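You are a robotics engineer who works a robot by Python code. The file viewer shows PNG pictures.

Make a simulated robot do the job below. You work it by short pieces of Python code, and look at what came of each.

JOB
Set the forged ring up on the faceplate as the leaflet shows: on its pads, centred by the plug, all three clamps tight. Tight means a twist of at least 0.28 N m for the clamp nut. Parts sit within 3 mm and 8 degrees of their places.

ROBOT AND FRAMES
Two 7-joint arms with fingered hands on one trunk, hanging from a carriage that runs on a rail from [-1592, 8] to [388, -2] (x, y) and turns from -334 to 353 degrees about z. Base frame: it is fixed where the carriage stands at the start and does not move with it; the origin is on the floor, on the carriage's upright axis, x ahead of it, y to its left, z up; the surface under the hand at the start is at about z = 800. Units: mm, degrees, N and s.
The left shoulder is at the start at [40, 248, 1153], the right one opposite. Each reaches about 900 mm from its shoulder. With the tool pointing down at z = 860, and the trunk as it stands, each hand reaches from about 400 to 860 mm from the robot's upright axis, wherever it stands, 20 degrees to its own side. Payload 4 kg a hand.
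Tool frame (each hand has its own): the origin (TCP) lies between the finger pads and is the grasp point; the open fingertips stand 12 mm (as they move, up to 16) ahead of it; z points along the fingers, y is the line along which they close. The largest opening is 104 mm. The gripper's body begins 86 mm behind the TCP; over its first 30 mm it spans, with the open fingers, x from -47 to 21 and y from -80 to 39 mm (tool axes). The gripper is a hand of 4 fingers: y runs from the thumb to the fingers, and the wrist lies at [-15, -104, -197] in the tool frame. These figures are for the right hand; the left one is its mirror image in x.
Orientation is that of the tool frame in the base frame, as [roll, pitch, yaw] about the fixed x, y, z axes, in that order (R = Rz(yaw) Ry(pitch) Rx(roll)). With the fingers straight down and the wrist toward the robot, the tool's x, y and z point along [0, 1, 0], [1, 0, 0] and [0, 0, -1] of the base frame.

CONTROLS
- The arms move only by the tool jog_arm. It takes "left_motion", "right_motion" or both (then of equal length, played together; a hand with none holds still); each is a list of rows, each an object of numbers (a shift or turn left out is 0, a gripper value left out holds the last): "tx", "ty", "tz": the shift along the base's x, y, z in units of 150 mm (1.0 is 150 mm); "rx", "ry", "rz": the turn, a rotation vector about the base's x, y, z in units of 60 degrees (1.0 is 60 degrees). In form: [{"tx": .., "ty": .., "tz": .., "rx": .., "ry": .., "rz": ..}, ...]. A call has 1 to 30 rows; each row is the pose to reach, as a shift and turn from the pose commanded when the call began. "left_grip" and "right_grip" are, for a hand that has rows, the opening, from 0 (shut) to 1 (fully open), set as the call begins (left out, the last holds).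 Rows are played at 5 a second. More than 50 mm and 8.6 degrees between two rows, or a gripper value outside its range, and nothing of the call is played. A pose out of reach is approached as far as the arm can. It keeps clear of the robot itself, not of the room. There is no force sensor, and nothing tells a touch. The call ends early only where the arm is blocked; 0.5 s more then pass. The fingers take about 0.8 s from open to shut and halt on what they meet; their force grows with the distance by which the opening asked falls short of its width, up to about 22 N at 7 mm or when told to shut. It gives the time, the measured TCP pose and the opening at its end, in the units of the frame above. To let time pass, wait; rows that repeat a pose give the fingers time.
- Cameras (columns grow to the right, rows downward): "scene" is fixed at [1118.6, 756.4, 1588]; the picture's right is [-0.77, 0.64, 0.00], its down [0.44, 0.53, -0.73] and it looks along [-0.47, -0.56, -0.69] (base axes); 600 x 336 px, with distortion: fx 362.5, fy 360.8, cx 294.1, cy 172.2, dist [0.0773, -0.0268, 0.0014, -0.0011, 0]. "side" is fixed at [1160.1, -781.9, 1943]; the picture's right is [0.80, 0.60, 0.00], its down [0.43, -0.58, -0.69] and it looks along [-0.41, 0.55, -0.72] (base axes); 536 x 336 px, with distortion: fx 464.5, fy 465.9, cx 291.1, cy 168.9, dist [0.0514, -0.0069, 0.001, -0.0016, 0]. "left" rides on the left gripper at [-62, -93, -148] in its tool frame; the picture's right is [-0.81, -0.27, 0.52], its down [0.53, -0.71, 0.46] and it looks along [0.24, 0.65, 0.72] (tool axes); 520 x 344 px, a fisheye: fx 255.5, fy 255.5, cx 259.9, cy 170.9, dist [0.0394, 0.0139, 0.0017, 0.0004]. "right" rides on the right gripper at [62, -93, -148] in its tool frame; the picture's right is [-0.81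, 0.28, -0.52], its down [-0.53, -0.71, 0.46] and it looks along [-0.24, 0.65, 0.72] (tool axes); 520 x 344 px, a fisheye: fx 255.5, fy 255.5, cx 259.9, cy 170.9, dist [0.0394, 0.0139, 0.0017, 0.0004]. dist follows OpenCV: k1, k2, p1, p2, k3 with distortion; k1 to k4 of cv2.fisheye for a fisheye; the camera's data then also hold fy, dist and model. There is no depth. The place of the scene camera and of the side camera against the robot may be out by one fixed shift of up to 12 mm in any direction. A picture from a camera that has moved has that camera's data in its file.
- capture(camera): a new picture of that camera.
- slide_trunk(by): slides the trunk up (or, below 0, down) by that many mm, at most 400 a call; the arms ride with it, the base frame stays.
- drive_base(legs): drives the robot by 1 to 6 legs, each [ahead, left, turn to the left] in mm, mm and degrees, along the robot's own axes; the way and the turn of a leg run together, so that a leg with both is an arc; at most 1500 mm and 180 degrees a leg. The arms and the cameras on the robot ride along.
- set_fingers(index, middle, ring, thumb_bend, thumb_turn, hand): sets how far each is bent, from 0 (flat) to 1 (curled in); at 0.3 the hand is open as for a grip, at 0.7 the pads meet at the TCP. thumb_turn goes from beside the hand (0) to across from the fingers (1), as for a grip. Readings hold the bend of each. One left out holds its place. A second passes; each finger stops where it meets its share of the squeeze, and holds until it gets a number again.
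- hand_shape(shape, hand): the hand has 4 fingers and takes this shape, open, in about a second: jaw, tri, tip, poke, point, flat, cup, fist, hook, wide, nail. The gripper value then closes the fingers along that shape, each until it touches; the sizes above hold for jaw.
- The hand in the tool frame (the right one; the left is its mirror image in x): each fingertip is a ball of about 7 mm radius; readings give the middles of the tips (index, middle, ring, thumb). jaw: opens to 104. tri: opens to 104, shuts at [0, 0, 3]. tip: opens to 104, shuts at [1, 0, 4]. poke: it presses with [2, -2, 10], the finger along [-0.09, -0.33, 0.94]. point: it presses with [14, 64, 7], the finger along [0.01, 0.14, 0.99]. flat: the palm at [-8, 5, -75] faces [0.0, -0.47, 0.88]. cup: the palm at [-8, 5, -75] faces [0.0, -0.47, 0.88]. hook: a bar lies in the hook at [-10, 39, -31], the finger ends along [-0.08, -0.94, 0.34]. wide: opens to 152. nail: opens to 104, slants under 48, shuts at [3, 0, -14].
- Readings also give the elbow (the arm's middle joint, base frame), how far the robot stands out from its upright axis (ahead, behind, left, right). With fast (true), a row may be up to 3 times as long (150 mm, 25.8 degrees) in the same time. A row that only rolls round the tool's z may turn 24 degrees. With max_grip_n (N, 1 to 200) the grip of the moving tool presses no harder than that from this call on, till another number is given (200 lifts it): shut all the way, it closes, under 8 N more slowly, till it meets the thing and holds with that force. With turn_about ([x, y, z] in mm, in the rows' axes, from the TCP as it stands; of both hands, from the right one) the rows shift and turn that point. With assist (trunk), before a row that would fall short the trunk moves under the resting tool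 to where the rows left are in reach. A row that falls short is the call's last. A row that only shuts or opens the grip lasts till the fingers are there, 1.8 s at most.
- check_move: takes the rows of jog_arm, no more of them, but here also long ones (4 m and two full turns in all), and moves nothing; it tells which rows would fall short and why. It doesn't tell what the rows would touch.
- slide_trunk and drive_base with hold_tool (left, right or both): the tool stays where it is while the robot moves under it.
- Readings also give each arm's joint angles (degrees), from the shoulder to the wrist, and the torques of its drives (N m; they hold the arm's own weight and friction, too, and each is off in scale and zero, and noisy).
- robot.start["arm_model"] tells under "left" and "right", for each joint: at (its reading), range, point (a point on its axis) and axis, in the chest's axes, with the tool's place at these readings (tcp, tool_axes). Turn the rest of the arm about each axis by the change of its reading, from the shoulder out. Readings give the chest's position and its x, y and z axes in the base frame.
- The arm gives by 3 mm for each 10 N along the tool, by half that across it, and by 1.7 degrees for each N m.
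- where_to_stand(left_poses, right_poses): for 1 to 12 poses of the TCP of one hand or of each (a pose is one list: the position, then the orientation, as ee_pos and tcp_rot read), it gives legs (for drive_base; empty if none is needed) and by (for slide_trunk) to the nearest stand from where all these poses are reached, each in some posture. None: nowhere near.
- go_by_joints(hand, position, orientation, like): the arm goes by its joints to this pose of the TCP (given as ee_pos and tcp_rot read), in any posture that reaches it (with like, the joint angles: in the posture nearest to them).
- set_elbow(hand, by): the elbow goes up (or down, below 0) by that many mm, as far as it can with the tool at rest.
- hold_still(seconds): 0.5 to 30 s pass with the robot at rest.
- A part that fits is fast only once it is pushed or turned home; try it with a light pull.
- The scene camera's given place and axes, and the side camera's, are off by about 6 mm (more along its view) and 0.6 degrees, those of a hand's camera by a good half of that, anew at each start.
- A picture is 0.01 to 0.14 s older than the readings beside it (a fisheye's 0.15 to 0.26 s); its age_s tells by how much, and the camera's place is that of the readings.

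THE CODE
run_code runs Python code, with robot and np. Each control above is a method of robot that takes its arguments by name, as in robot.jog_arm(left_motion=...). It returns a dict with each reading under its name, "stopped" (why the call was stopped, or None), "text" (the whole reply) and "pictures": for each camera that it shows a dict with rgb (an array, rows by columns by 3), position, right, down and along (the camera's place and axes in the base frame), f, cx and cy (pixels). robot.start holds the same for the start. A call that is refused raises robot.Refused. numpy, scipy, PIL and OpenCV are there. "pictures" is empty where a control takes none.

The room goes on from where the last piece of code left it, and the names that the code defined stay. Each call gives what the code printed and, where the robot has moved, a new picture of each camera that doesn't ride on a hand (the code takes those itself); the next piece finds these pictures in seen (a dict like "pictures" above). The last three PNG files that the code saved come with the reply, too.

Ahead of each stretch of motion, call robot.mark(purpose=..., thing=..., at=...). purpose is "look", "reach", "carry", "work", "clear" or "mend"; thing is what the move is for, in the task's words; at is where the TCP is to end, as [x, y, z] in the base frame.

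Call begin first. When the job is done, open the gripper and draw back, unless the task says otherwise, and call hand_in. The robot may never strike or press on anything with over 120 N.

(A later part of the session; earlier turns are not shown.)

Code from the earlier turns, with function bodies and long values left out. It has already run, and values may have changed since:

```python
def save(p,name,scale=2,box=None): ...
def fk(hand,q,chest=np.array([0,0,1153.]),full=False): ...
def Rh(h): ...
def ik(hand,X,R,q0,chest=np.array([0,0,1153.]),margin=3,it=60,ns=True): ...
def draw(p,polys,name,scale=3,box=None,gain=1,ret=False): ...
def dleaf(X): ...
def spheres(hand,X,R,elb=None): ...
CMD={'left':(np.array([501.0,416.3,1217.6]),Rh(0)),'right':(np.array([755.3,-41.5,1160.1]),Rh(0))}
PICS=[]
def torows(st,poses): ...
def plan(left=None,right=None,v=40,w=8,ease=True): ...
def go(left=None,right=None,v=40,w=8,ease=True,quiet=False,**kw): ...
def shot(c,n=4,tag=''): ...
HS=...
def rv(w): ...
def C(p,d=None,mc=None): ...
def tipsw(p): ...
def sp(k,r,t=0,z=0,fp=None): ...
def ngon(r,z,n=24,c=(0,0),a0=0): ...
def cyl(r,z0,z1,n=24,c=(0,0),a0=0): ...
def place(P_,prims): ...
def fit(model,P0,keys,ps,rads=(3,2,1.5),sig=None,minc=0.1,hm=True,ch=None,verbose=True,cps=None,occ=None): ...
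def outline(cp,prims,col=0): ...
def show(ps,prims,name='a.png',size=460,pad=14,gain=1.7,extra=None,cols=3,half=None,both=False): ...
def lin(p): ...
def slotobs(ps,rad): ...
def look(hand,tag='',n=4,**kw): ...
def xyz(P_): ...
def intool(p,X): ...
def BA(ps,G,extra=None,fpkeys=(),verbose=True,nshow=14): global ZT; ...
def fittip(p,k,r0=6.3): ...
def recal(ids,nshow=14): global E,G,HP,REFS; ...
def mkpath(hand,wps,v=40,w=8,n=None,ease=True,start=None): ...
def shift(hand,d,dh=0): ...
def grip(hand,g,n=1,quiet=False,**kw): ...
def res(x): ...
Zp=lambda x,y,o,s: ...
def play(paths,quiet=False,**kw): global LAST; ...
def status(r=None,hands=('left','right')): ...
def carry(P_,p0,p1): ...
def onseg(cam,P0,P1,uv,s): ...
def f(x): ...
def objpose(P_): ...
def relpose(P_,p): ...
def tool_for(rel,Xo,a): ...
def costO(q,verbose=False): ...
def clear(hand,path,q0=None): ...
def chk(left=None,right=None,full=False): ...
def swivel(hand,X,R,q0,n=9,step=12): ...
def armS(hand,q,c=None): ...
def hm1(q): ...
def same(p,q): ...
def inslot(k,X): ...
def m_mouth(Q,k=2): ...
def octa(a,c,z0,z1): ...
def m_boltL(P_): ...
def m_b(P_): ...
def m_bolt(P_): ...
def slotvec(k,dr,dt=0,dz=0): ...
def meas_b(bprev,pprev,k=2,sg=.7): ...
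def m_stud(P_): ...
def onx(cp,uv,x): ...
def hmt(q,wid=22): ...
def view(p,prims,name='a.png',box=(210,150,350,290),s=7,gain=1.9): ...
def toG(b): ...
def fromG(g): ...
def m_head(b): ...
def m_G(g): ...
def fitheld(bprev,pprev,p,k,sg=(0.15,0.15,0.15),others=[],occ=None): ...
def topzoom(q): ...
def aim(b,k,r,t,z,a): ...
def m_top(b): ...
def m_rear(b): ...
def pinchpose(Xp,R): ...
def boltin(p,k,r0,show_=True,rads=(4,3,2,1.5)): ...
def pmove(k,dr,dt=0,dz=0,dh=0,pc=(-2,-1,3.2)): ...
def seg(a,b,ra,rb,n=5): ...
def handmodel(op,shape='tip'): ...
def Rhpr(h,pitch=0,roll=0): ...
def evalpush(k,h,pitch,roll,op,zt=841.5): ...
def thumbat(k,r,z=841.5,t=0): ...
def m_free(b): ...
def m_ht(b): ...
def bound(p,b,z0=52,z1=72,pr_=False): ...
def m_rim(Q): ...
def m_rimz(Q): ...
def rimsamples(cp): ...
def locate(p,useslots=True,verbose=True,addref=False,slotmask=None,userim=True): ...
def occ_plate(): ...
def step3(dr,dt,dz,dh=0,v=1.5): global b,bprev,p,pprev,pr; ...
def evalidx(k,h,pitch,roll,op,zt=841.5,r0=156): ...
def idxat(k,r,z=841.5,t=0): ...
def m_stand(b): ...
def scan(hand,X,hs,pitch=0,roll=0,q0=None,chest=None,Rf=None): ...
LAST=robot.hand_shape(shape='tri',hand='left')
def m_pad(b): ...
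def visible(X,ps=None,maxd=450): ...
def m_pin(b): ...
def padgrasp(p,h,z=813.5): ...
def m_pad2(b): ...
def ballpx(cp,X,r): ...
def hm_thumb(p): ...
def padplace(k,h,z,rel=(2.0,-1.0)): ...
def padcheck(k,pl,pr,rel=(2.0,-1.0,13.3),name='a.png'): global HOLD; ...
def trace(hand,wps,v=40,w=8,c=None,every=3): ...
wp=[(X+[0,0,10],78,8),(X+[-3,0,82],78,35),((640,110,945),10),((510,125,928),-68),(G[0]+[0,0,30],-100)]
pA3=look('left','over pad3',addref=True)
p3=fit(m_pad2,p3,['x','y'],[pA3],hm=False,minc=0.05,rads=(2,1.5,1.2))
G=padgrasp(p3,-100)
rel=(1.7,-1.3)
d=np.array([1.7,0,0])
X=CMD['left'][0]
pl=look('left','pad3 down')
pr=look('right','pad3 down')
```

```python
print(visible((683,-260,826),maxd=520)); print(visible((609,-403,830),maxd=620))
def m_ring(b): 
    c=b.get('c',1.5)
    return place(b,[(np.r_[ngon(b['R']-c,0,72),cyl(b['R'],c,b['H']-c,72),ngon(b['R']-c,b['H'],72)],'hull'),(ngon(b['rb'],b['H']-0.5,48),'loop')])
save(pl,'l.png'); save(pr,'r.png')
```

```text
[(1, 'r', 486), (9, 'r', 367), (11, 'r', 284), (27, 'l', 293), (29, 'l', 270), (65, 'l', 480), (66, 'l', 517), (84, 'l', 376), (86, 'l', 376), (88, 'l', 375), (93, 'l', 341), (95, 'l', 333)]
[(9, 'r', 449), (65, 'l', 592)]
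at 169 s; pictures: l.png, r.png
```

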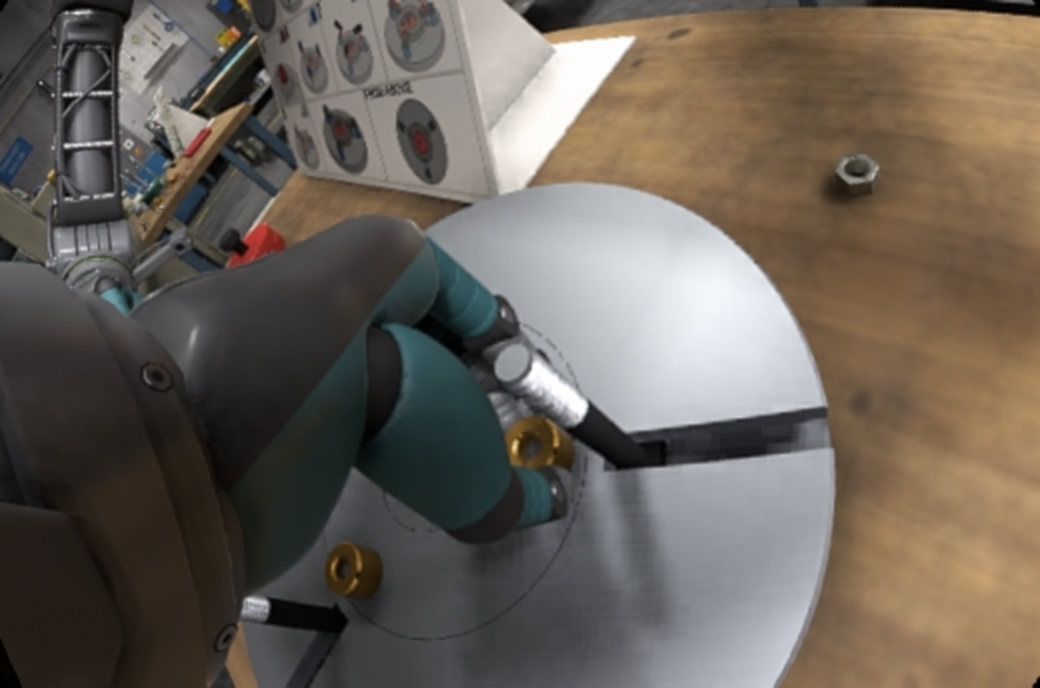

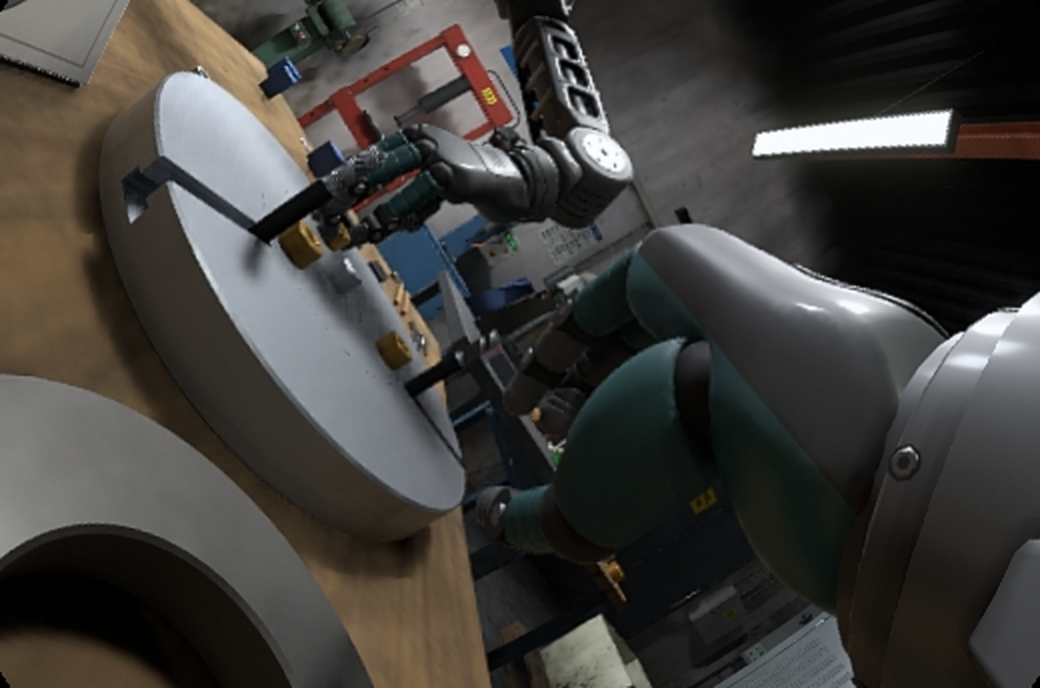

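```python
ps=[PICS[i] for i in (11,27,29,86,93,107)]
RG=dict(x=683,y=-260,z=800,R=75,H=24,rb=40,c=1.2)
RG=fit(m_ring,RG,['x','y','R','H','rb'],ps[:5],minc=0.08,rads=(6,4,3,2,1.5))
RG=fit(m_ring,RG,['x','y','R','H','rb'],ps,minc=0.08,rads=(3,2,1.5))
show(ps[:5],m_ring(RG),'a.png',size=460,cols=3)
draw(C(ps[5]),outline(C(ps[5]),m_ring(RG)),'b.png',4,(0,170,220,344),1.5)
```

```text
x=689.51(0.06) y=-245.21(0.06) R=74.67(0.06) H=24.65(0.08) rb=40.48(0.06) n [152, 232, 203, 249, 252] rms 0.96
x=689.49(0.05) y=-244.94(0.04) R=74.18(0.05) H=25.36(0.04) rb=41.19(0.05) n [153, 223, 169, 246, 252, 192] rms 0.92
at 169 s; pictures: a.png, b.png
```

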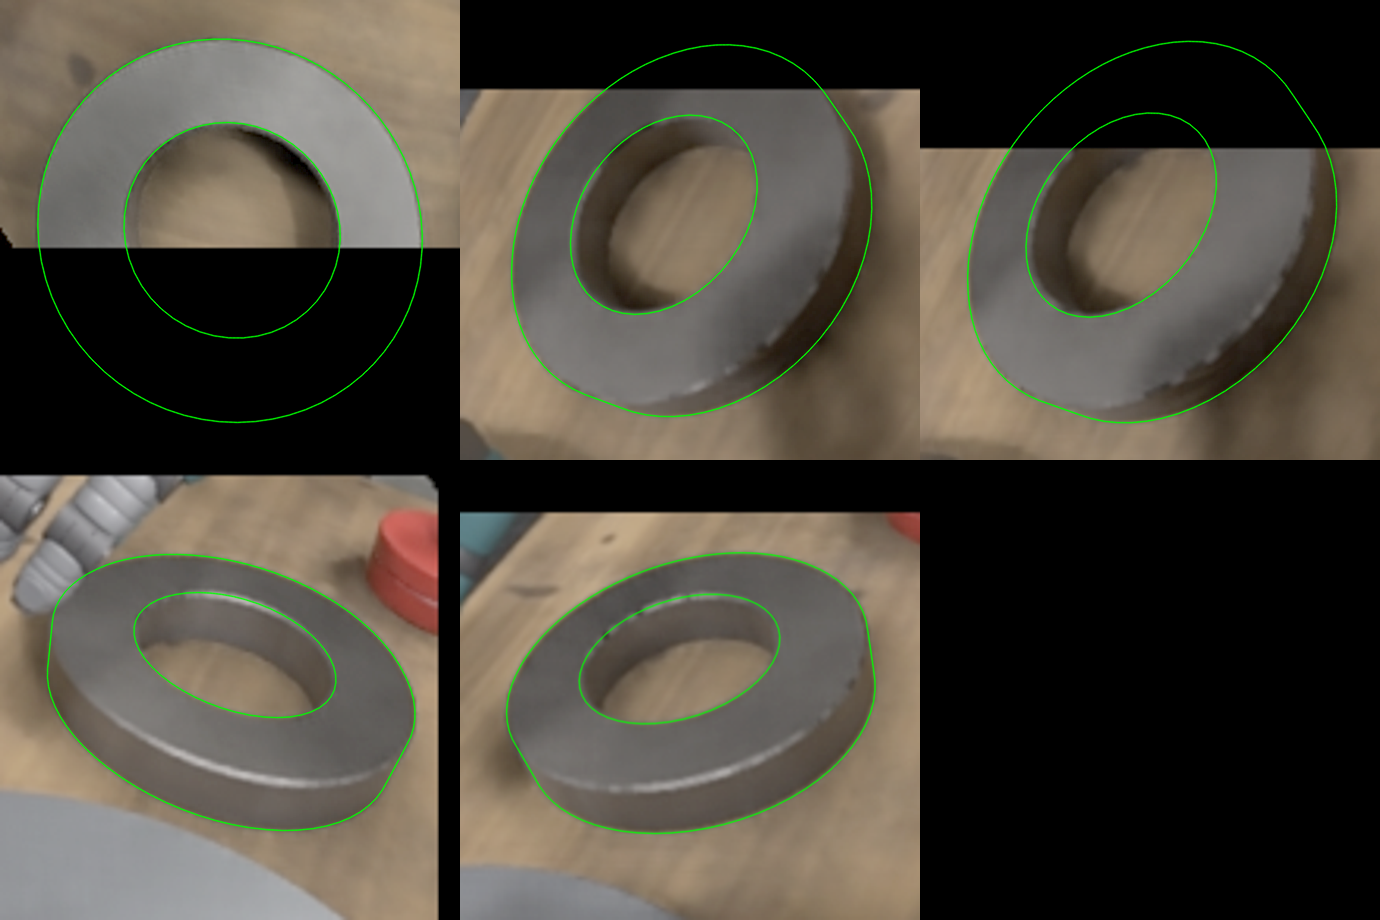

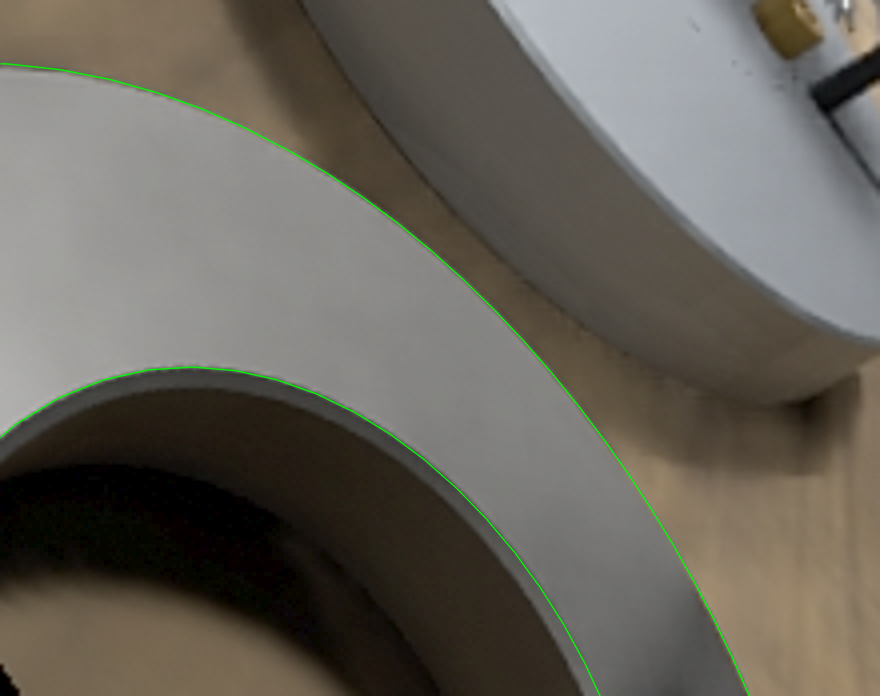

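```python
print({k:v for k,v in LAST.items() if k not in('pictures','text')})
RC=np.array([689.5,-245.0,0]); FC=sp(0,0,0,0)
def ringpose(hand,c,phi,z,r=57.2,dx=0,pitch=0,roll=0):
    a=phi if hand=='left' else phi+180; u=np.array([np.cos(np.radians(a)),np.sin(np.radians(a)),0]); R=Rhpr(a-180,pitch,roll)
    return (np.array([c[0],c[1],z])+r*u+R[:,0]*dx,R)
c=np.array(LAST['chest position'])
for phi in (90,105,120,135,150):
    for hand in ('left','right'):
        q=np.array(LAST[hand+'_joint angles']); out=[]
        for cc,z in ((RC,870),(RC,816),(RC,935),(FC,935),(FC,866)):
            X,R=ringpose(hand,cc,phi,z); q,ok=ik(hand,X,R,q,c,it=100); S,r=armS(hand,q,c)
            out.append('%s %s e%s L%.0f'%(ok,q.round().astype(int),fk(hand,q,c,True)[3][3].round().astype(int),(dleaf(S)-r).min()))
        print(phi,hand); print('   '+'\n   '.join(out))
```

```text
{'stopped': None, 'time_s': 169.1, 'left_ee_pos': [627.3, 83.1, 850.7], 'left_tcp_rot': [179.9, -0.1, -34.8], 'left_opening': 16.5, 'left_shape': 'tri', 'left_bend': [0.65, 0.64, 1.0, 0.62, 1.0], 'left_fingertips': [[-8.8, 12.0, 3.6], [9.0, 15.0, 4.3], [25.0, -3.7, -65.3], [-0.1, -17.5, 2.2]], 'left_joint angles': [75.8, 27.9, -102.4, 71.1, 124.0, -66.2, -95.3], 'left_joint torques': [20.06, 1.31, 7.55, -0.21, -0.05, 0.58, 0.21], 'left_elbow': [450.1, 371.4, 1181.8], 'right_ee_pos': [735.1, -138.5, 894.8], 'right_tcp_rot': [137.1, 24.2, 175.8], 'right_opening': 30.7, 'right_shape': 'jaw', 'right_bend': [0.58, 0.59, 0.58, 0.58, 1.0], 'right_fingertips': [[6.2, 21.8, 4.4], [-10.8, 21.3, 3.0], [-27.3, 22.5, -0.2], [0.2, -23.6, 3.7]], 'right_joint angles': [76.3, 35.6, -120.3, 57.0, 23.3, 61.9, 27.1], 'right_joint torques': [27.46, 1.64, 5.52, -1.83, 0.84, 0.79, 0.06], 'right_elbow': [426.6, -416.9, 1180.8], "left joints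 allow a turn about the tool's z of": [100.0, -50.0], 'trunk travel left (down, up)': [-384.0, 379.0], 'robot x, y, heading': [121.1, -1.1, 0.0], 'stands out': [644.0, 94.0, 450.0, 492.0], 'chest position': [119.4, 0.2, 1260.5], 'chest axes': [[1.0, 0.0, -0.0003], [0.0, 1.0, 0.0], [0.0003, 0.0, 1.0]]}
90 left
   True [ 72 -13 -95  32 113 -51 -58] e[ 453  145 1163] L172
   False [ 65 -20 -90  17 111 -50 -69] e[ 427  109 1138] L120
   True [ 76  -8 -89  43 105 -55 -48] e[ 467  173 1186] L205
   True [ 73  40 -85  87 105 -57 -52] e[ 417  432 1182] L357
   True [ 66  37 -85  81 104 -53 -58] e[ 414  418 1149] L334
90 right
   True [  96   42 -138   66  -18   54   75] e[ 416 -449 1266] L122
   True [  85   40 -129   59  -22   54   73] e[ 419 -440 1219] L78
   True [ 100   49 -128   72  -31   59   87] e[ 392 -476 1281] L124
   True [  99   25 -123   84  -41   37  119] e[ 462 -364 1290] L157
   True [  89   24 -121   79  -44   34  115] e[ 467 -354 1241] L123
105 left
   True [  78   -6 -106   53  104  -36  -25] e[ 470  187 1183] L198
   True [  69   -9 -102   43  102  -36  -32] e[ 452  168 1142] L166
   True [ 81  -2 -99  60  98 -42 -18] e[ 478  207 1207] L225
   True [ 80  44 -97  98  99 -43 -29] e[ 408  454 1214] L329
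   True [ 73  42 -97  92  96 -39 -34] e[ 409  442 1178] L306
105 right
   True [  91   34 -136   52  -17   68   63] e[ 441 -411 1245] L115
   True [  81   31 -128   42  -22   70   61] e[ 443 -395 1194] L72
   True [  95   41 -125   59  -30   72   73] e[ 422 -441 1266] L121
   True [  94   21 -117   72  -38   52  101] e[ 472 -340 1266] L145
   True [  85   19 -115   65  -41   51   97] e[ 473 -326 1217] L109
120 left
   True [  87   -7 -120   63   90  -26   17] e[ 477  182 1227] L182
   True [  77   -8 -117   55   86  -26   12] e[ 465  174 1176] L153
   True [  88   -2 -109   69   84  -36   18] e[ 482  208 1241] L208
   True [  92   45 -112  106   83  -33    4] e[ 410  457 1257] L295
   True [  83   42 -112  101   76  -28    4] e[ 415  445 1216] L273
120 right
   True [  85   24 -136   33  -17   84   51] e[ 462 -358 1213] L102
   False [  71   15 -121    9  -28   91   46] e[ 457 -305 1140] L47
   False [  76   13  -40    5 -109  108   52] e[ 476 -302 1206] L107
   False [  76  -12  -47    5 -101   98   74] e[ 468 -159 1204] L91
   False [ 70 -11 -52   5 -97  90  70] e[ 460 -161 1171] L61
135 left
   True [  91  -11 -126   68   70  -29   57] e[ 473  161 1249] L158
   True [  80  -11 -122   60   63  -30   53] e[ 465  160 1192] L131
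   True [  91   -5 -112   74   68  -40   49] e[ 481  195 1253] L185
   True [  96   43 -117  113   59  -35   42] e[ 415  450 1272] L256
   True [  85   41 -115  107   49  -33   45] e[ 419  441 1223] L235
135 right
   False [  67    1 -130    5  -24  112   32] e[ 451 -229 1115] L32
   False [  68    7 -131   14  -23  104   32] e[ 453 -262 1121] L38
   True [  85   19 -121   23  -35  100   45] e[ 472 -328 1217] L109
   True [  86    3 -111   37  -39   84   71] e[ 483 -234 1224] L119
   True [  76   -6 -110   19  -43   86   63] e[ 467 -187 1173] L72
150 left
   True [  97  -20 -134   68   69  -34   83] e[ 457  117 1274] L138
   True [  79  -15 -121   60   52  -41   74] e[ 457  141 1184] L107
   True [  89   -8 -109   74   58  -52   69] e[ 476  174 1243] L162
   True [  93   41 -114  117   45  -48   67] e[ 424  438 1261] L216
   True [  82   39 -113  111   35  -46   69] e[ 426  430 1213] L195
150 right
   False [ 74  47 -85  81 -67  95  63] e[ 393 -465 1196] L42
   False [  73  -20 -110    5  -65  109    6] e[ 438 -110 1163] L38
   False [ 73  12 139   5  61 112  35] e[ 451 -337 1145] L59
   False [ 96 -20 144  39  61  95  32] e[ 471 -154 1268] L146
   False [ 83 -20 144  25  58  94  38] e[ 465 -154 1197] L87
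at 169 s; pictures: none, as the robot has not moved
```

```python
PH0,PH1=102,95
def rp(hand,c,phi,z): return ringpose(hand,c,phi,z,r=56.8,pitch=6)
X=CMD['left'][0]
wl=[(X+[0,0,10],-125,8),(X+[2,-3,84],-125,35),((655,-40,940),Rhpr(-100,3)),(rp('left',RC,PH0,900)[0]+[-3,25,0],rp('left',RC,PH0,900)[1]),rp('left',RC,PH0,852)]
wr=[rp('right',RC,PH0,880),rp('right',RC,PH0,852)]
P_=plan(wl,wr,v=38)
print(len(P_['left']))
def hgap(pl_,pr_,op=43):
    out=[]
    for h,(X,R) in (('left',pl_),('right',pr_)):
        s=handmodel(op,'jaw').copy(); s=s[~((s[:,0]>25)&(s[:,2]>-60))]
        if h=='right': s[:,0]*=-1
        P1,r1=spheres(h,X,R); k=HS[:,2]<-85
        out.append((np.r_[s[:,:3]@R.T+X,P1[k]],np.r_[s[:,3],r1[k]]))
    D=np.linalg.norm(out[0][0][:,None]-out[1][0][None],axis=2)-out[0][1][:,None]-out[1][1][None]
    return D.min()
print([int(hgap(a,b)) for a,b in zip(P_['left'],P_['right'])])
print(robot.check_move(left_motion=torows(CMD['left'],P_['left']),right_motion=torows(CMD['right'],P_['right']))['text'])
seq=[(RC,PH0,880),(RC,PH0,815.5),(RC,PH0,935),(FC,PH1,935),(FC,PH1,866.4)]
L=[(X+[2,-3,84],Rh(-125))]+[rp('left',*s) for s in seq]; Rr=[rp('right',*seq[0])]+[rp('right',*s) for s in seq]
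print(robot.check_move(left_motion=torows(CMD['left'],L),right_motion=torows(CMD['right'],Rr))['text'])
trace('right',wr+Rr[2:],every=2)
```

```text
16
[167, 179, 194, 211, 190, 165, 140, 117, 95, 73, 52, 34, 24, 20, 20, 20]
every row is in reach
left fingertips at the last pose, as now bent (base frame): [[671.0, -203.0, 849.0], [689.0, -203.0, 850.0], [700.0, -174.0, 916.0], [674.0, -172.0, 847.0]]
right fingertips at the last pose, as now bent (base frame): [[690.0, -280.0, 850.0], [707.0, -277.0, 851.0], [722.0, -273.0, 854.0], [705.0, -323.0, 847.0]]
every row is in reach
left fingertips at the last pose, as now bent (base frame): [[645.0, 76.0, 864.0], [663.0, 74.0, 864.0], [676.0, 102.0, 931.0], [651.0, 106.0, 861.0]]
right fingertips at the last pose, as now bent (base frame): [[654.0, -3.0, 865.0], [671.0, -2.0, 866.0], [687.0, 0.0, 869.0], [664.0, -47.0, 861.0]]
0 True [ 729. -167.  893.] h 104 [  81.   37. -125.   58.   19.   61.   34.] elb [ 428. -423. 1201.] leaf arm 66 hand 176
2 True [ 717. -226.  887.] h 101 [  89.   36. -136.   57.   10.   63.   46.] elb [ 433. -424. 1235.] leaf arm 101 hand 202
4 True [ 705. -284.  882.] h 102 [  93.   33. -144.   52.    1.   69.   56.] elb [ 441. -411. 1252.] leaf arm 124 hand 210
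6 True [ 701. -301.  823.] h 102 [  83.   28. -142.   39.   -0.   72.   55.] elb [ 449. -386. 1202.] leaf arm 86 hand 191
8 True [ 701. -301.  887.] h 102 [  94.   33. -144.   52.   -4.   71.   59.] elb [ 441. -412. 1257.] leaf arm 128 hand 209
10 True [ 697. -270.  935.] h 101 [ 103.   35. -144.   63.   -6.   67.   66.] elb [ 433. -422. 1298.] leaf arm 160 hand 225
12 True [ 686. -191.  935.] h 99 [ 106.   32. -143.   72.   -5.   56.   72.] elb [ 440. -405. 1313.] leaf arm 170 hand 213
14 True [ 675. -113.  935.] h 97 [ 107.   26. -142.   78.   -3.   46.   78.] elb [ 453. -376. 1322.] leaf arm 174 hand 201
16 True [664. -35. 935.] h 95 [ 106.   19. -140.   80.   -1.   38.   84.] elb [ 466. -335. 1327.] leaf arm 175 hand 198
18 True [663. -24. 866.] h 95 [  97.   16. -139.   74.   -1.   35.   80.] elb [ 477. -320. 1275.] leaf arm 149 hand 168
at 169 s; pictures: scene, side
```

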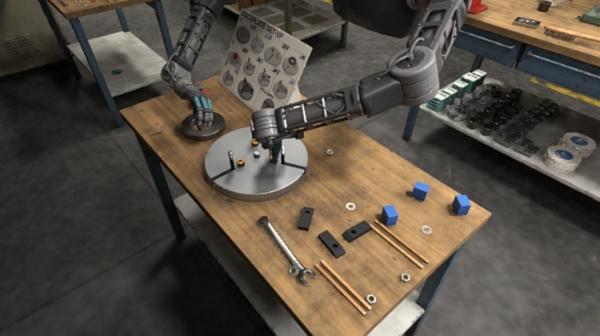

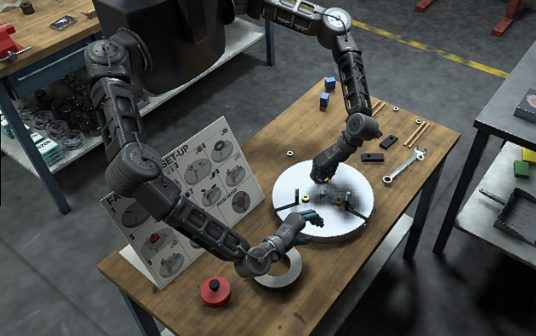

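```python
robot.mark(purpose='clear',thing='third brass pad',at=[float(v) for v in wl[1][0]])
grip('left',0.42,quiet=True)
LAST=robot.hand_shape(shape='tri',hand='right')
robot.mark(purpose='reach',thing='forged ring (both hands)',at=[float(v) for v in wr[-1][0]])
go(left=wl,right=wr,v=38,right_grip=0.42,left_grip=0.42)
pl=look('left','over ring',addref=True); pr=look('right','over ring',addref=True)
RG=fit(m_ring,RG,['x','y'],[pl,pr],minc=0.08,rads=(3,2,1.5))
for p,n in ((pl,'l.png'),(pr,'r.png')): draw(C(p),outline(C(p),m_ring(RG)),n,2,(0,0,520,344),1.3)
for p in (pl,pr): print([np.round([np.hypot(*(t-xyz(RG))[:2]),t[2]],1) for t in tipsw(p)])
```

```text
t 175.2 left [ 677.8 -190.9  851. ] h -78.1 open 44.4 err [ 0.11 -1.46 -1.  ] [-0.25 -0.26 -0.1 ] 
     q [72.6, -3.5, -103.3, 51.4, 110.2, -31.1, -38.4] elb [465.1, 198.2, 1161.5] chest [120.6, -0.3, 1263.4] 
     tips [[-8.8, 28.9, 4.0], [8.5, 28.0, 4.0], [25.1, -6.7, -55.0], [0.2, -30.0, 3.4]] turn [20.0, 0.0]
t 175.2 right [ 701.8 -300.8  850.7] h 101.8 open 43.8 err [ 0.49 -0.24 -1.3 ] [ 0.14 -0.18 -0.2 ] 
     q [81.9, 36.0, -123.3, 45.8, -20.5, 71.9, 63.1] elb [435.1, -418.1, 1209.1] chest [120.6, -0.3, 1263.4] 
     tips [[8.6, 29.6, 3.7], [-8.0, 27.8, 3.2], [-25.1, -6.7, -55.2], [0.2, -30.1, 3.1]] turn [70.0, -30.0]
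pic 108 tex 117 edges 27 rms 0.66 tool [ 677.44 -190.53  851.4 ] -cmd [-0.25 -1.09 -0.6 ] sd [0.05 0.05 0.05] rot [-0.24 -0.1  -0.09]
pic 109 tex 92 edges 112 rms 0.71 tool [ 701.61 -300.82  851.6 ] -cmd [ 0.3  -0.27 -0.4 ] sd [0.09 0.08 0.06] rot [ 0.2  -0.02 -0.23]
x=689.28(0.06) y=-245.79(0.07) n [163, 180] rms 1.00
[array([ 28.8, 850.6]), array([ 29.4, 850.5]), array([ 73.5, 905.4]), array([ 86. , 844.8])]
[array([ 27.7, 851.1]), array([ 29.8, 851.4]), array([ 73.7, 905.8]), array([ 86. , 845.3])]
at 175 s; pictures: scene, side, l.png, r.png
```

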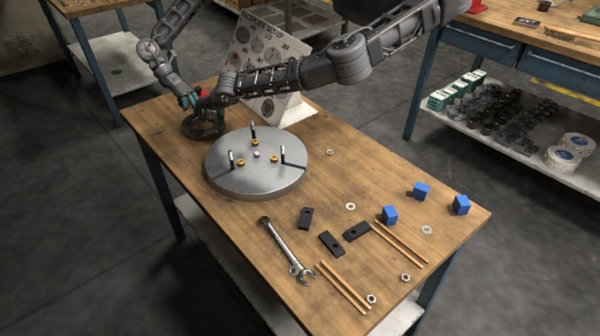

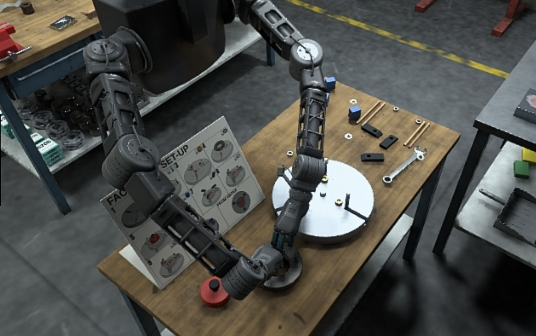

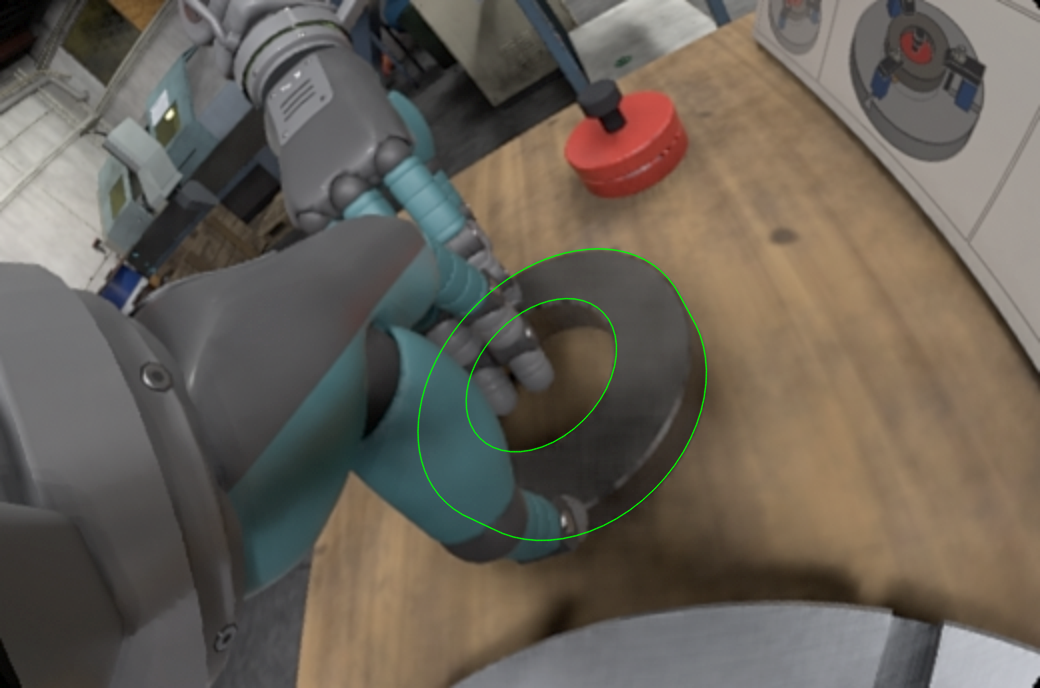

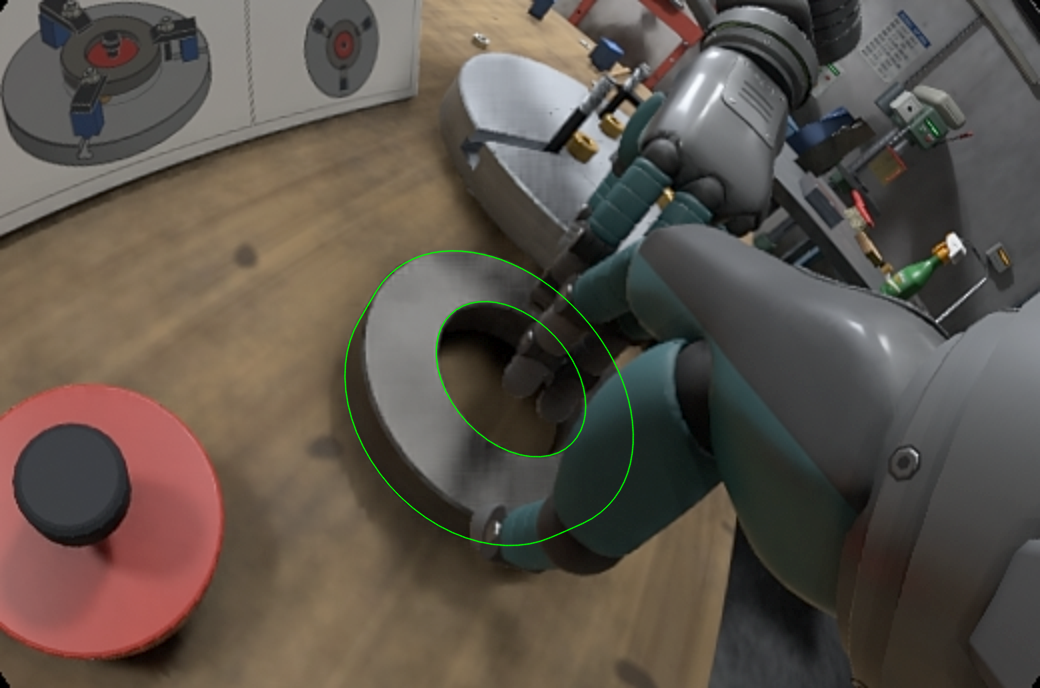

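```python
def both(d,v=10,**kw): return go(left=[(CMD['left'][0]+np.array(d,float),CMD['left'][1])],right=[(CMD['right'][0]+np.array(d,float),CMD['right'][1])],v=v,**kw)
both([0,0,-36],v=12)
pl=look('left','ring around'); pr=look('right','ring around')
for p in (pl,pr): print([np.round([np.hypot(*(t-xyz(RG))[:2]),t[2]],1) for t in tipsw(p)])
play({h:[CMD[h]] for h in ('left','right')},left_grip=0,right_grip=0,max_grip_n=200)
tq0={h:np.array(LAST[h+'_joint torques']) for h in CMD}
plg=look('left','ring gripped'); prg=look('right','ring gripped')
for p in (plg,prg): print([np.round([np.hypot(*(t-xyz(RG))[:2]),t[2]],1) for t in tipsw(p)])
RG=fit(m_ring,RG,['x','y'],[plg,prg],minc=0.08,rads=(3,2,1.5))
for p,n in ((plg,'l.png'),(prg,'r.png')): draw(C(p),outline(C(p),m_ring(RG)),n,2,(0,0,520,344),1.3)
print(tq0)
```

```text
t 177.1 left [ 677.7 -189.5  815.6] h -78.1 open 44.5 err [ 0.01 -0.06 -0.4 ] [-0.15 -0.24 -0.1 ] 
     q [65.6, -5.9, -96.7, 44.3, 105.5, -33.2, -44.2] elb [450.2, 182.7, 1128.4] chest [120.6, -0.2, 1263.0] 
     tips [[-8.8, 28.9, 4.0], [9.0, 28.7, 4.5], [25.1, -6.7, -55.0], [0.2, -30.0, 3.4]] turn [10.0, 0.0]
t 177.1 right [ 701.1 -301.3  816.6] h 101.8 open 43.8 err [-0.21 -0.74  0.6 ] [ 0.33 -0.13 -0.2 ] 
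     q [76.2, 32.1, -121.9, 37.5, -19.3, 73.3, 59.7] elb [439.5, -396.3, 1179.7] chest [120.6, -0.2, 1263.0] 
     tips [[8.6, 29.6, 3.7], [-8.0, 27.8, 3.2], [-25.1, -6.7, -55.2], [0.2, -30.1, 3.1]] turn [70.0, -10.0]
pic 110 tex 120 edges 25 rms 0.58 tool [ 677.46 -190.2   815.74] -cmd [-0.23 -0.76 -0.26] sd [0.04 0.04 0.03] rot [-0.21 -0.12 -0.13]
pic 111 tex 101 edges 109 rms 0.67 tool [ 701.47 -300.88  816.25] -cmd [ 0.16 -0.32  0.25] sd [0.05 0.06 0.04] rot [ 0.37 -0.06 -0.31]
[array([ 29.1, 814.9]), array([ 29.2, 814.4]), array([ 73.8, 869.7]), array([ 86.3, 809.1])]
[array([ 27.7, 815.8]), array([ 29.8, 816.2]), array([ 73.8, 870.4]), array([ 86. , 809.8])]
t 178.3 left [ 677.6 -189.7  815.7] h -78.2 open 31.7 err [-0.09 -0.26 -0.3 ] [-0.04 -0.31 -0.2 ] 
     q [65.6, -6.0, -96.8, 44.2, 105.5, -33.2, -44.0] elb [450.7, 181.8, 1125.5] chest [120.5, -0.2, 1262.9] 
     tips [[-8.0, 21.9, 4.1], [9.1, 20.3, 4.2], [25.5, -7.4, -57.8], [0.9, -24.4, 3.1]] turn [10.0, 0.0]
t 178.3 right [ 700.9 -300.2  816.3] h 101.8 open 33.4 err [-0.41  0.36  0.3 ] [ 0.12 -0.08 -0.2 ] 
     q [76.3, 32.1, -122.0, 38.0, -19.5, 73.0, 59.8] elb [437.7, -400.3, 1178.5] chest [120.5, -0.2, 1262.9] 
     tips [[9.0, 20.2, 4.6], [-8.4, 22.1, 3.2], [-25.6, -7.5, -55.6], [0.2, -24.8, 2.1]] turn [70.0, -10.0]
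pic 112 tex 120 edges 28 rms 0.68 tool [ 677.57 -191.31  816.5 ] -cmd [-0.12 -1.86  0.5 ] sd [0.04 0.04 0.03] rot [-0.17 -0.14 -0.12]
pic 113 tex 99 edges 108 rms 0.69 tool [ 701.11 -299.64  815.75] -cmd [-0.2   0.92 -0.25] sd [0.05 0.06 0.04] rot [ 0.17 -0.06 -0.17]
[array([ 34.5, 814.8]), array([ 36.2, 814.5]), array([ 73.7, 873.2]), array([ 79.7, 810.8])]
[array([ 35.6, 813.3]), array([ 34., 815.]), array([ 73.3, 870.3]), array([ 79.6, 811. ])]
x=689.20(0.05) y=-245.44(0.08) n [147, 165] rms 1.03
{'left': array([19.04, -3.14,  5.32,  1.44,  0.05,  0.65,  0.26]), 'right': array([28.6 ,  2.44,  3.56, -3.82,  0.66,  0.58, -0.02])}
at 178 s; pictures: scene, side, l.png, r.png
```

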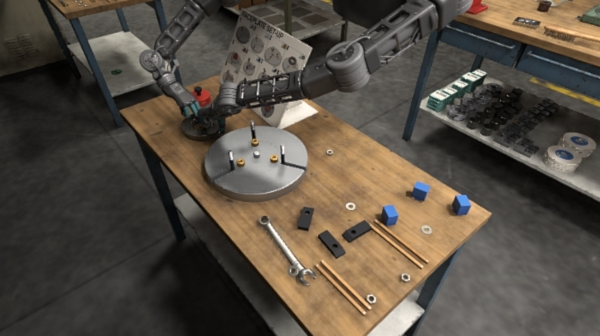

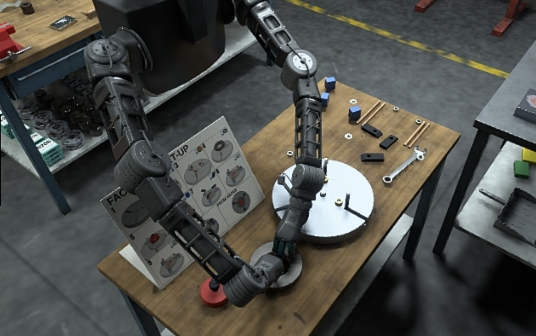

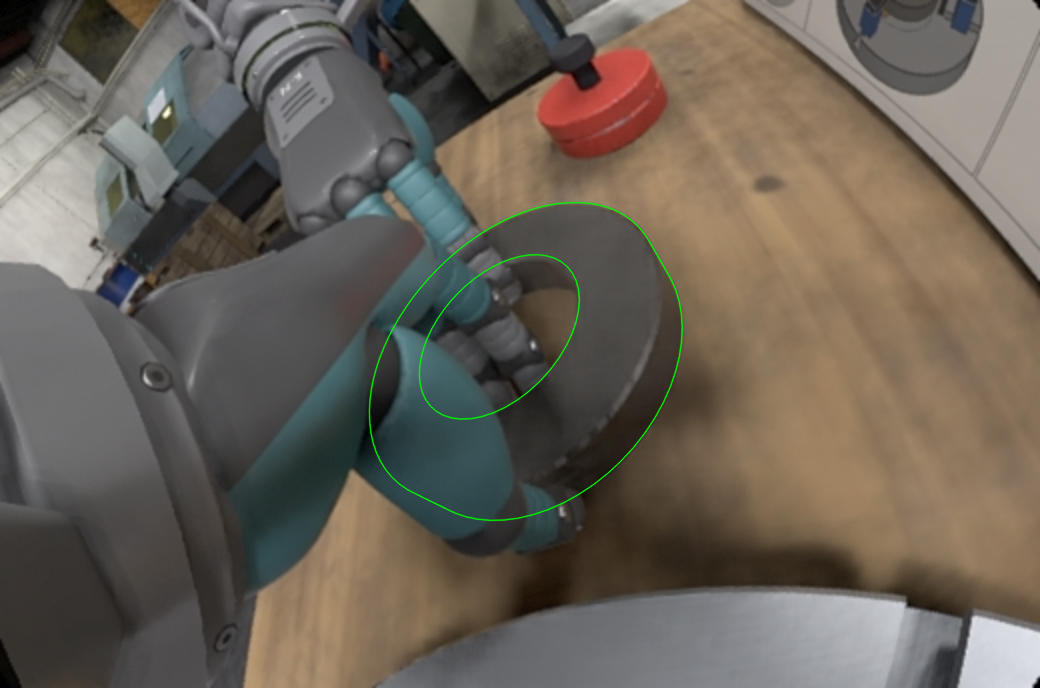

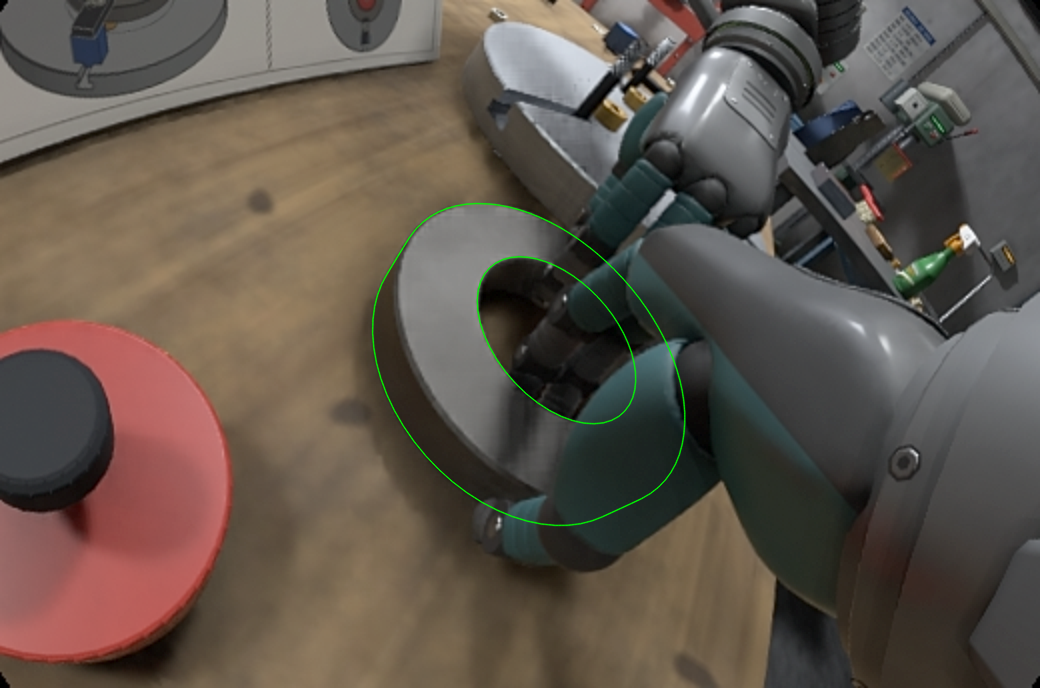

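```python
robot.mark(purpose='carry',thing='forged ring onto its pads',at=[float(v) for v in rp('right',FC,PH1,866)[0]])
both([0,0,16],v=5)
print({h:np.array(LAST[h+'_joint torques'])-tq0[h] for h in CMD})
pl=look('left','ring lifted'); pr=look('right','ring lifted')
R1=carry(dict(RG,tx=0,ty=0),plg,pl); print(xyz(R1))
R1=fit(m_ring,R1,['x','y','z','tx','ty'],[pl,pr],minc=0.08,rads=(4,3,2,1.5))
for p in (pl,pr): print([np.round([np.hypot(*(t-xyz(R1))[:2]),t[2]-R1['z']],1) for t in tipsw(p)])
for p,n in ((pl,'l.png'),(pr,'r.png')): draw(C(p),outline(C(p),m_ring(R1)),n,2,(0,0,520,344),1.3)
```

```text
t 179.8 left [ 674.5 -188.9  830.5] h -78.1 open 27.7 err [-3.19  0.54 -1.5 ] [ 0.02 -0.1  -0.1 ] 
     q [65.7, -4.3, -93.6, 47.8, 99.5, -35.1, -39.7] elb [452.9, 191.9, 1130.2] chest [118.9, 0.2, 1263.5] 
     tips [[-8.0, 21.9, 4.1], [9.1, 20.3, 4.2], [25.0, -5.2, -64.4], [0.2, -23.3, 2.6]] turn [20.0, 0.0]
t 179.8 right [ 698.8 -301.1  829.9] h 101.9 open 26.9 err [-2.51 -0.54 -2.1 ] [-0.12  0.08 -0.1 ] 
     q [78.9, 34.1, -122.5, 42.1, -20.5, 72.3, 61.6] elb [431.2, -409.7, 1195.2] chest [118.9, 0.2, 1263.5] 
     tips [[9.0, 20.2, 4.6], [-8.1, 21.6, 4.0], [-25.0, -4.7, -65.2], [1.1, -24.1, 3.1]] turn [70.0, -20.0]
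{'left': array([ 5.23, -0.5 ,  4.37,  0.81,  0.44,  0.51,  0.  ]), 'right': array([ 9.68,  0.79,  2.15, -2.3 ,  1.06,  0.8 ,  0.15])}
pic 114 tex 136 edges 26 rms 0.68 tool [ 673.36 -188.86  830.31] -cmd [-4.33  0.58 -1.69] sd [0.04 0.04 0.04] rot [ 0.08  0.02 -0.14]
pic 115 tex 101 edges 114 rms 0.74 tool [ 697.82 -299.4   830.74] -cmd [-3.49  1.16 -1.26] sd [0.05 0.05 0.04] rot [-0.    0.22 -0.09]
[ 684.93 -242.93  813.54]
x=685.19(0.07) y=-244.07(0.08) z=812.40(0.12) tx=-0.18(0.08) ty=1.04(0.20) n [134, 131] rms 0.83
[array([35.2, 16.1]), array([36.9, 15.8]), array([72.6, 81.4]), array([79.4, 12.9])]
[array([37.1, 15.9]), array([36. , 16.6]), array([73.1, 82.6]), array([80.4, 12.7])]
at 180 s; pictures: scene, side, l.png, r.png
```

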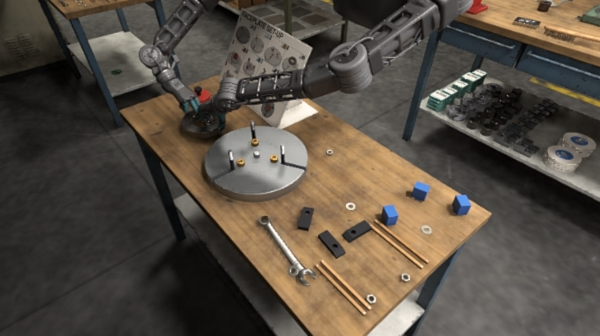

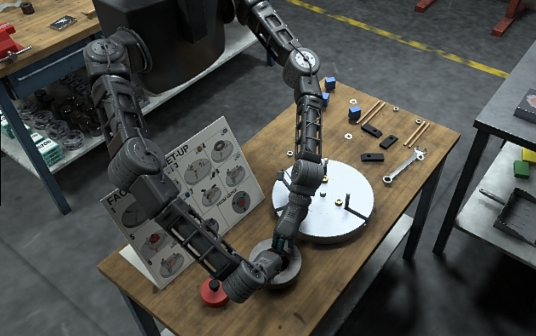

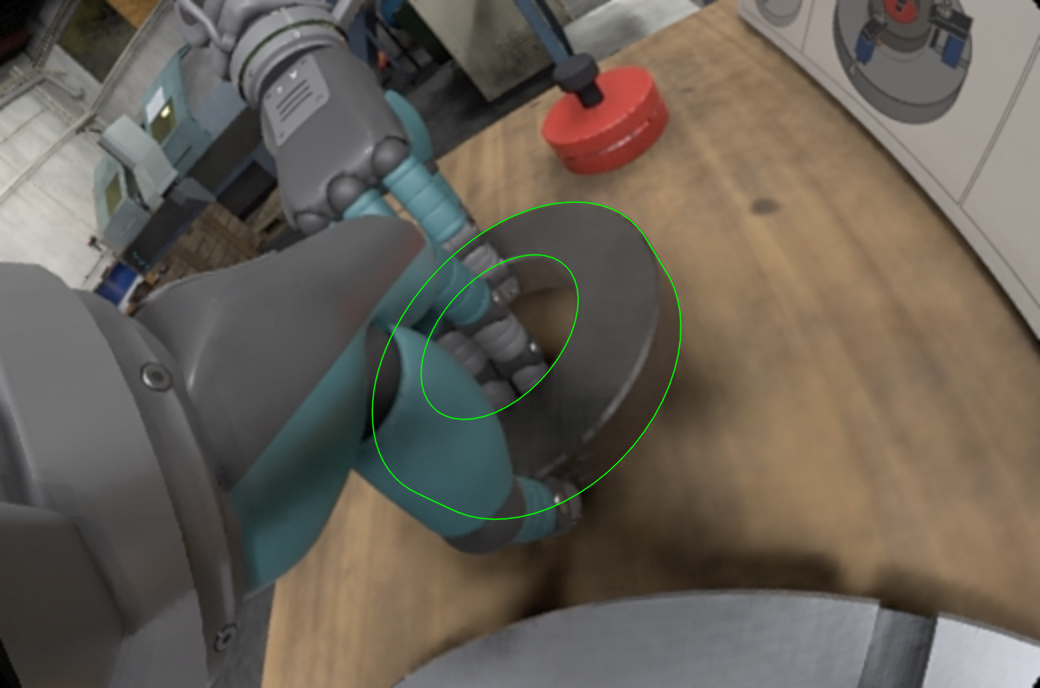

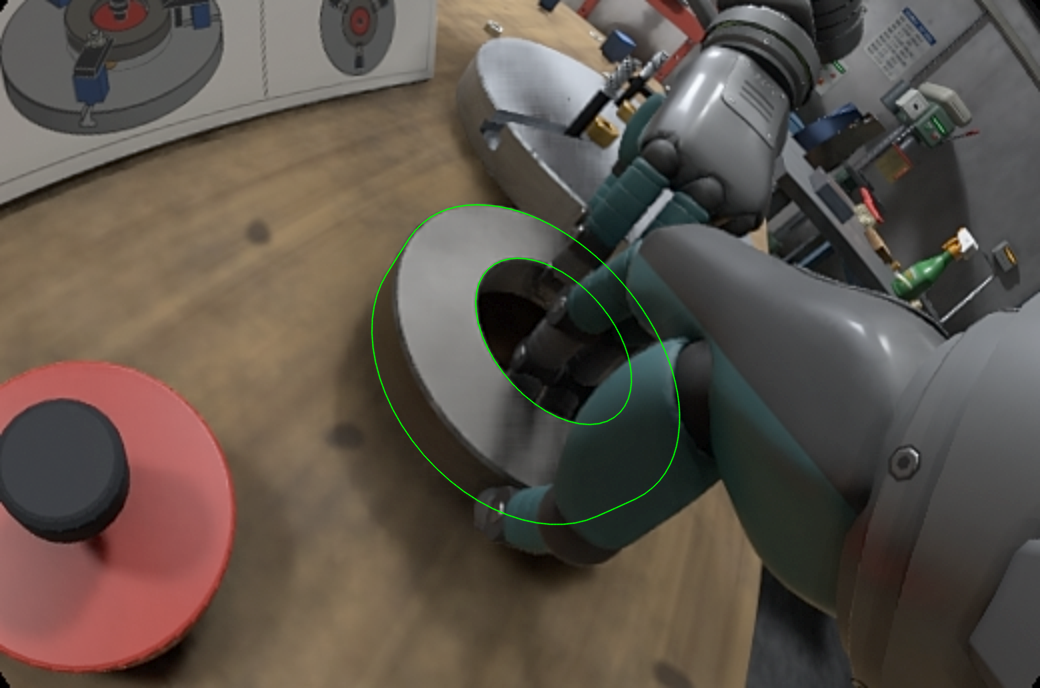

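```python
def ringframe():
    c=(CMD['left'][0]+CMD['right'][0])/2; return c
def rigid(wps,v=25,w=3,ease=True,**kw):
    # wps: (centre position, turn about z or rotation vector in degrees[, speed]) of the mid point between the hands
    c0=ringframe(); W=[(np.array(a[0],float),rv([0,0,a[1]] if np.isscalar(a[1]) else a[1]))+tuple(a[2:]) for a in wps]
    path=mkpath('left',W,v,w,ease=ease,start=(c0,np.eye(3)))
    return {h:[(X+R@(CMD[h][0]-c0),R@CMD[h][1]) for X,R in path] for h in ('left','right')}
c0=ringframe(); print(c0)
P_=rigid([(c0+[0,3,35],0,14),(c0+[-3,30,90],-1,24),((682,-150,940),-2.5),((FC[0]+4,FC[1],940),-7)],v=28)
print(len(P_['left']),robot.check_move(left_motion=torows(CMD['left'],P_['left']),right_motion=torows(CMD['right'],P_['right']))['text'].split('\n')[0])
play(P_)
pl0,R0=pl,R1
pl=shot('left',4,'ring over'); pr=shot('right',4,'ring over')
for p in (pl,pr): p['wcmd']=0; locate(p)
R1=carry(R0,pl0,pl); print(xyz(R1))
R1=fit(m_ring,R1,['x','y','z','tx','ty'],[pl,pr],minc=0.08,rads=(4,3,2,1.5)); print(xyz(R1)-FC)
for p in (pl,pr): print([np.round([np.hypot(*(t-xyz(R1))[:2]),t[2]-R1['z']],1) for t in tipsw(p)])
for p,n in ((pl,'l.png'),(pr,'r.png')): draw(C(p),outline(C(p),m_ring(R1)),n,2,(0,0,520,344),1.3)
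```

```text
[ 689.5 -245.   832. ]
18 every row is in reach
t 183.6 left [652.6  88.3 938.5] h -85.0 open 27.4 err [-4.17 -0.44 -1.5 ] [-0.2  -0.02  0.  ] 
     q [71.3, 43.7, -86.0, 90.6, 109.4, -49.6, -52.0] elb [403.5, 450.9, 1182.5] chest [119.6, -1.2, 1264.6] 
     tips [[-8.0, 21.9, 4.1], [8.8, 21.9, 4.1], [25.0, -5.2, -64.4], [0.8, -22.6, 3.5]] turn [130.0, -200.0]
t 183.6 right [663.1 -25.9 937.5] h 95.0 open 27.5 err [-3.57 -1.47 -2.5 ] [-0.42  0.26  0.  ] 
     q [97.4, 25.2, -123.9, 79.9, -27.3, 39.9, 101.4] elb [464.7, -362.1, 1287.2] chest [119.6, -1.2, 1264.6] 
     tips [[9.0, 20.2, 4.6], [-8.7, 20.7, 3.6], [-24.7, -4.8, -65.2], [-0.4, -23.5, 3.4]] turn [40.0, -310.0]
pic 116 tex 92 edges 88 rms 0.61 tool [654.16  86.92 937.87] -cmd [-2.61 -1.82 -2.13] sd [0.07 0.12 0.13] rot [-0.11  0.15  0.05]
pic 117 tex 163 edges 103 rms 0.71 tool [663.56 -25.42 938.39] -cmd [-3.11 -0.99 -1.61] sd [0.06 0.1  0.12] rot [-0.32  0.3  -0.1 ]
[659.32  30.63 920.14]
x=658.97(0.08) y=30.69(0.07) z=919.50(0.12) tx=-0.02(0.08) ty=0.40(0.22) n [142, 138] rms 0.77
[  1.25  -1.46 919.5 ]
[array([35.1, 16.6]), array([35.4, 16.6]), array([73. , 81.8]), array([78.5, 12.5])]
[array([36.9, 16.4]), array([36.3, 17.3]), array([72. , 83.1]), array([79.3, 13.2])]
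at 184 s; pictures: scene, side, l.png, r.png
```

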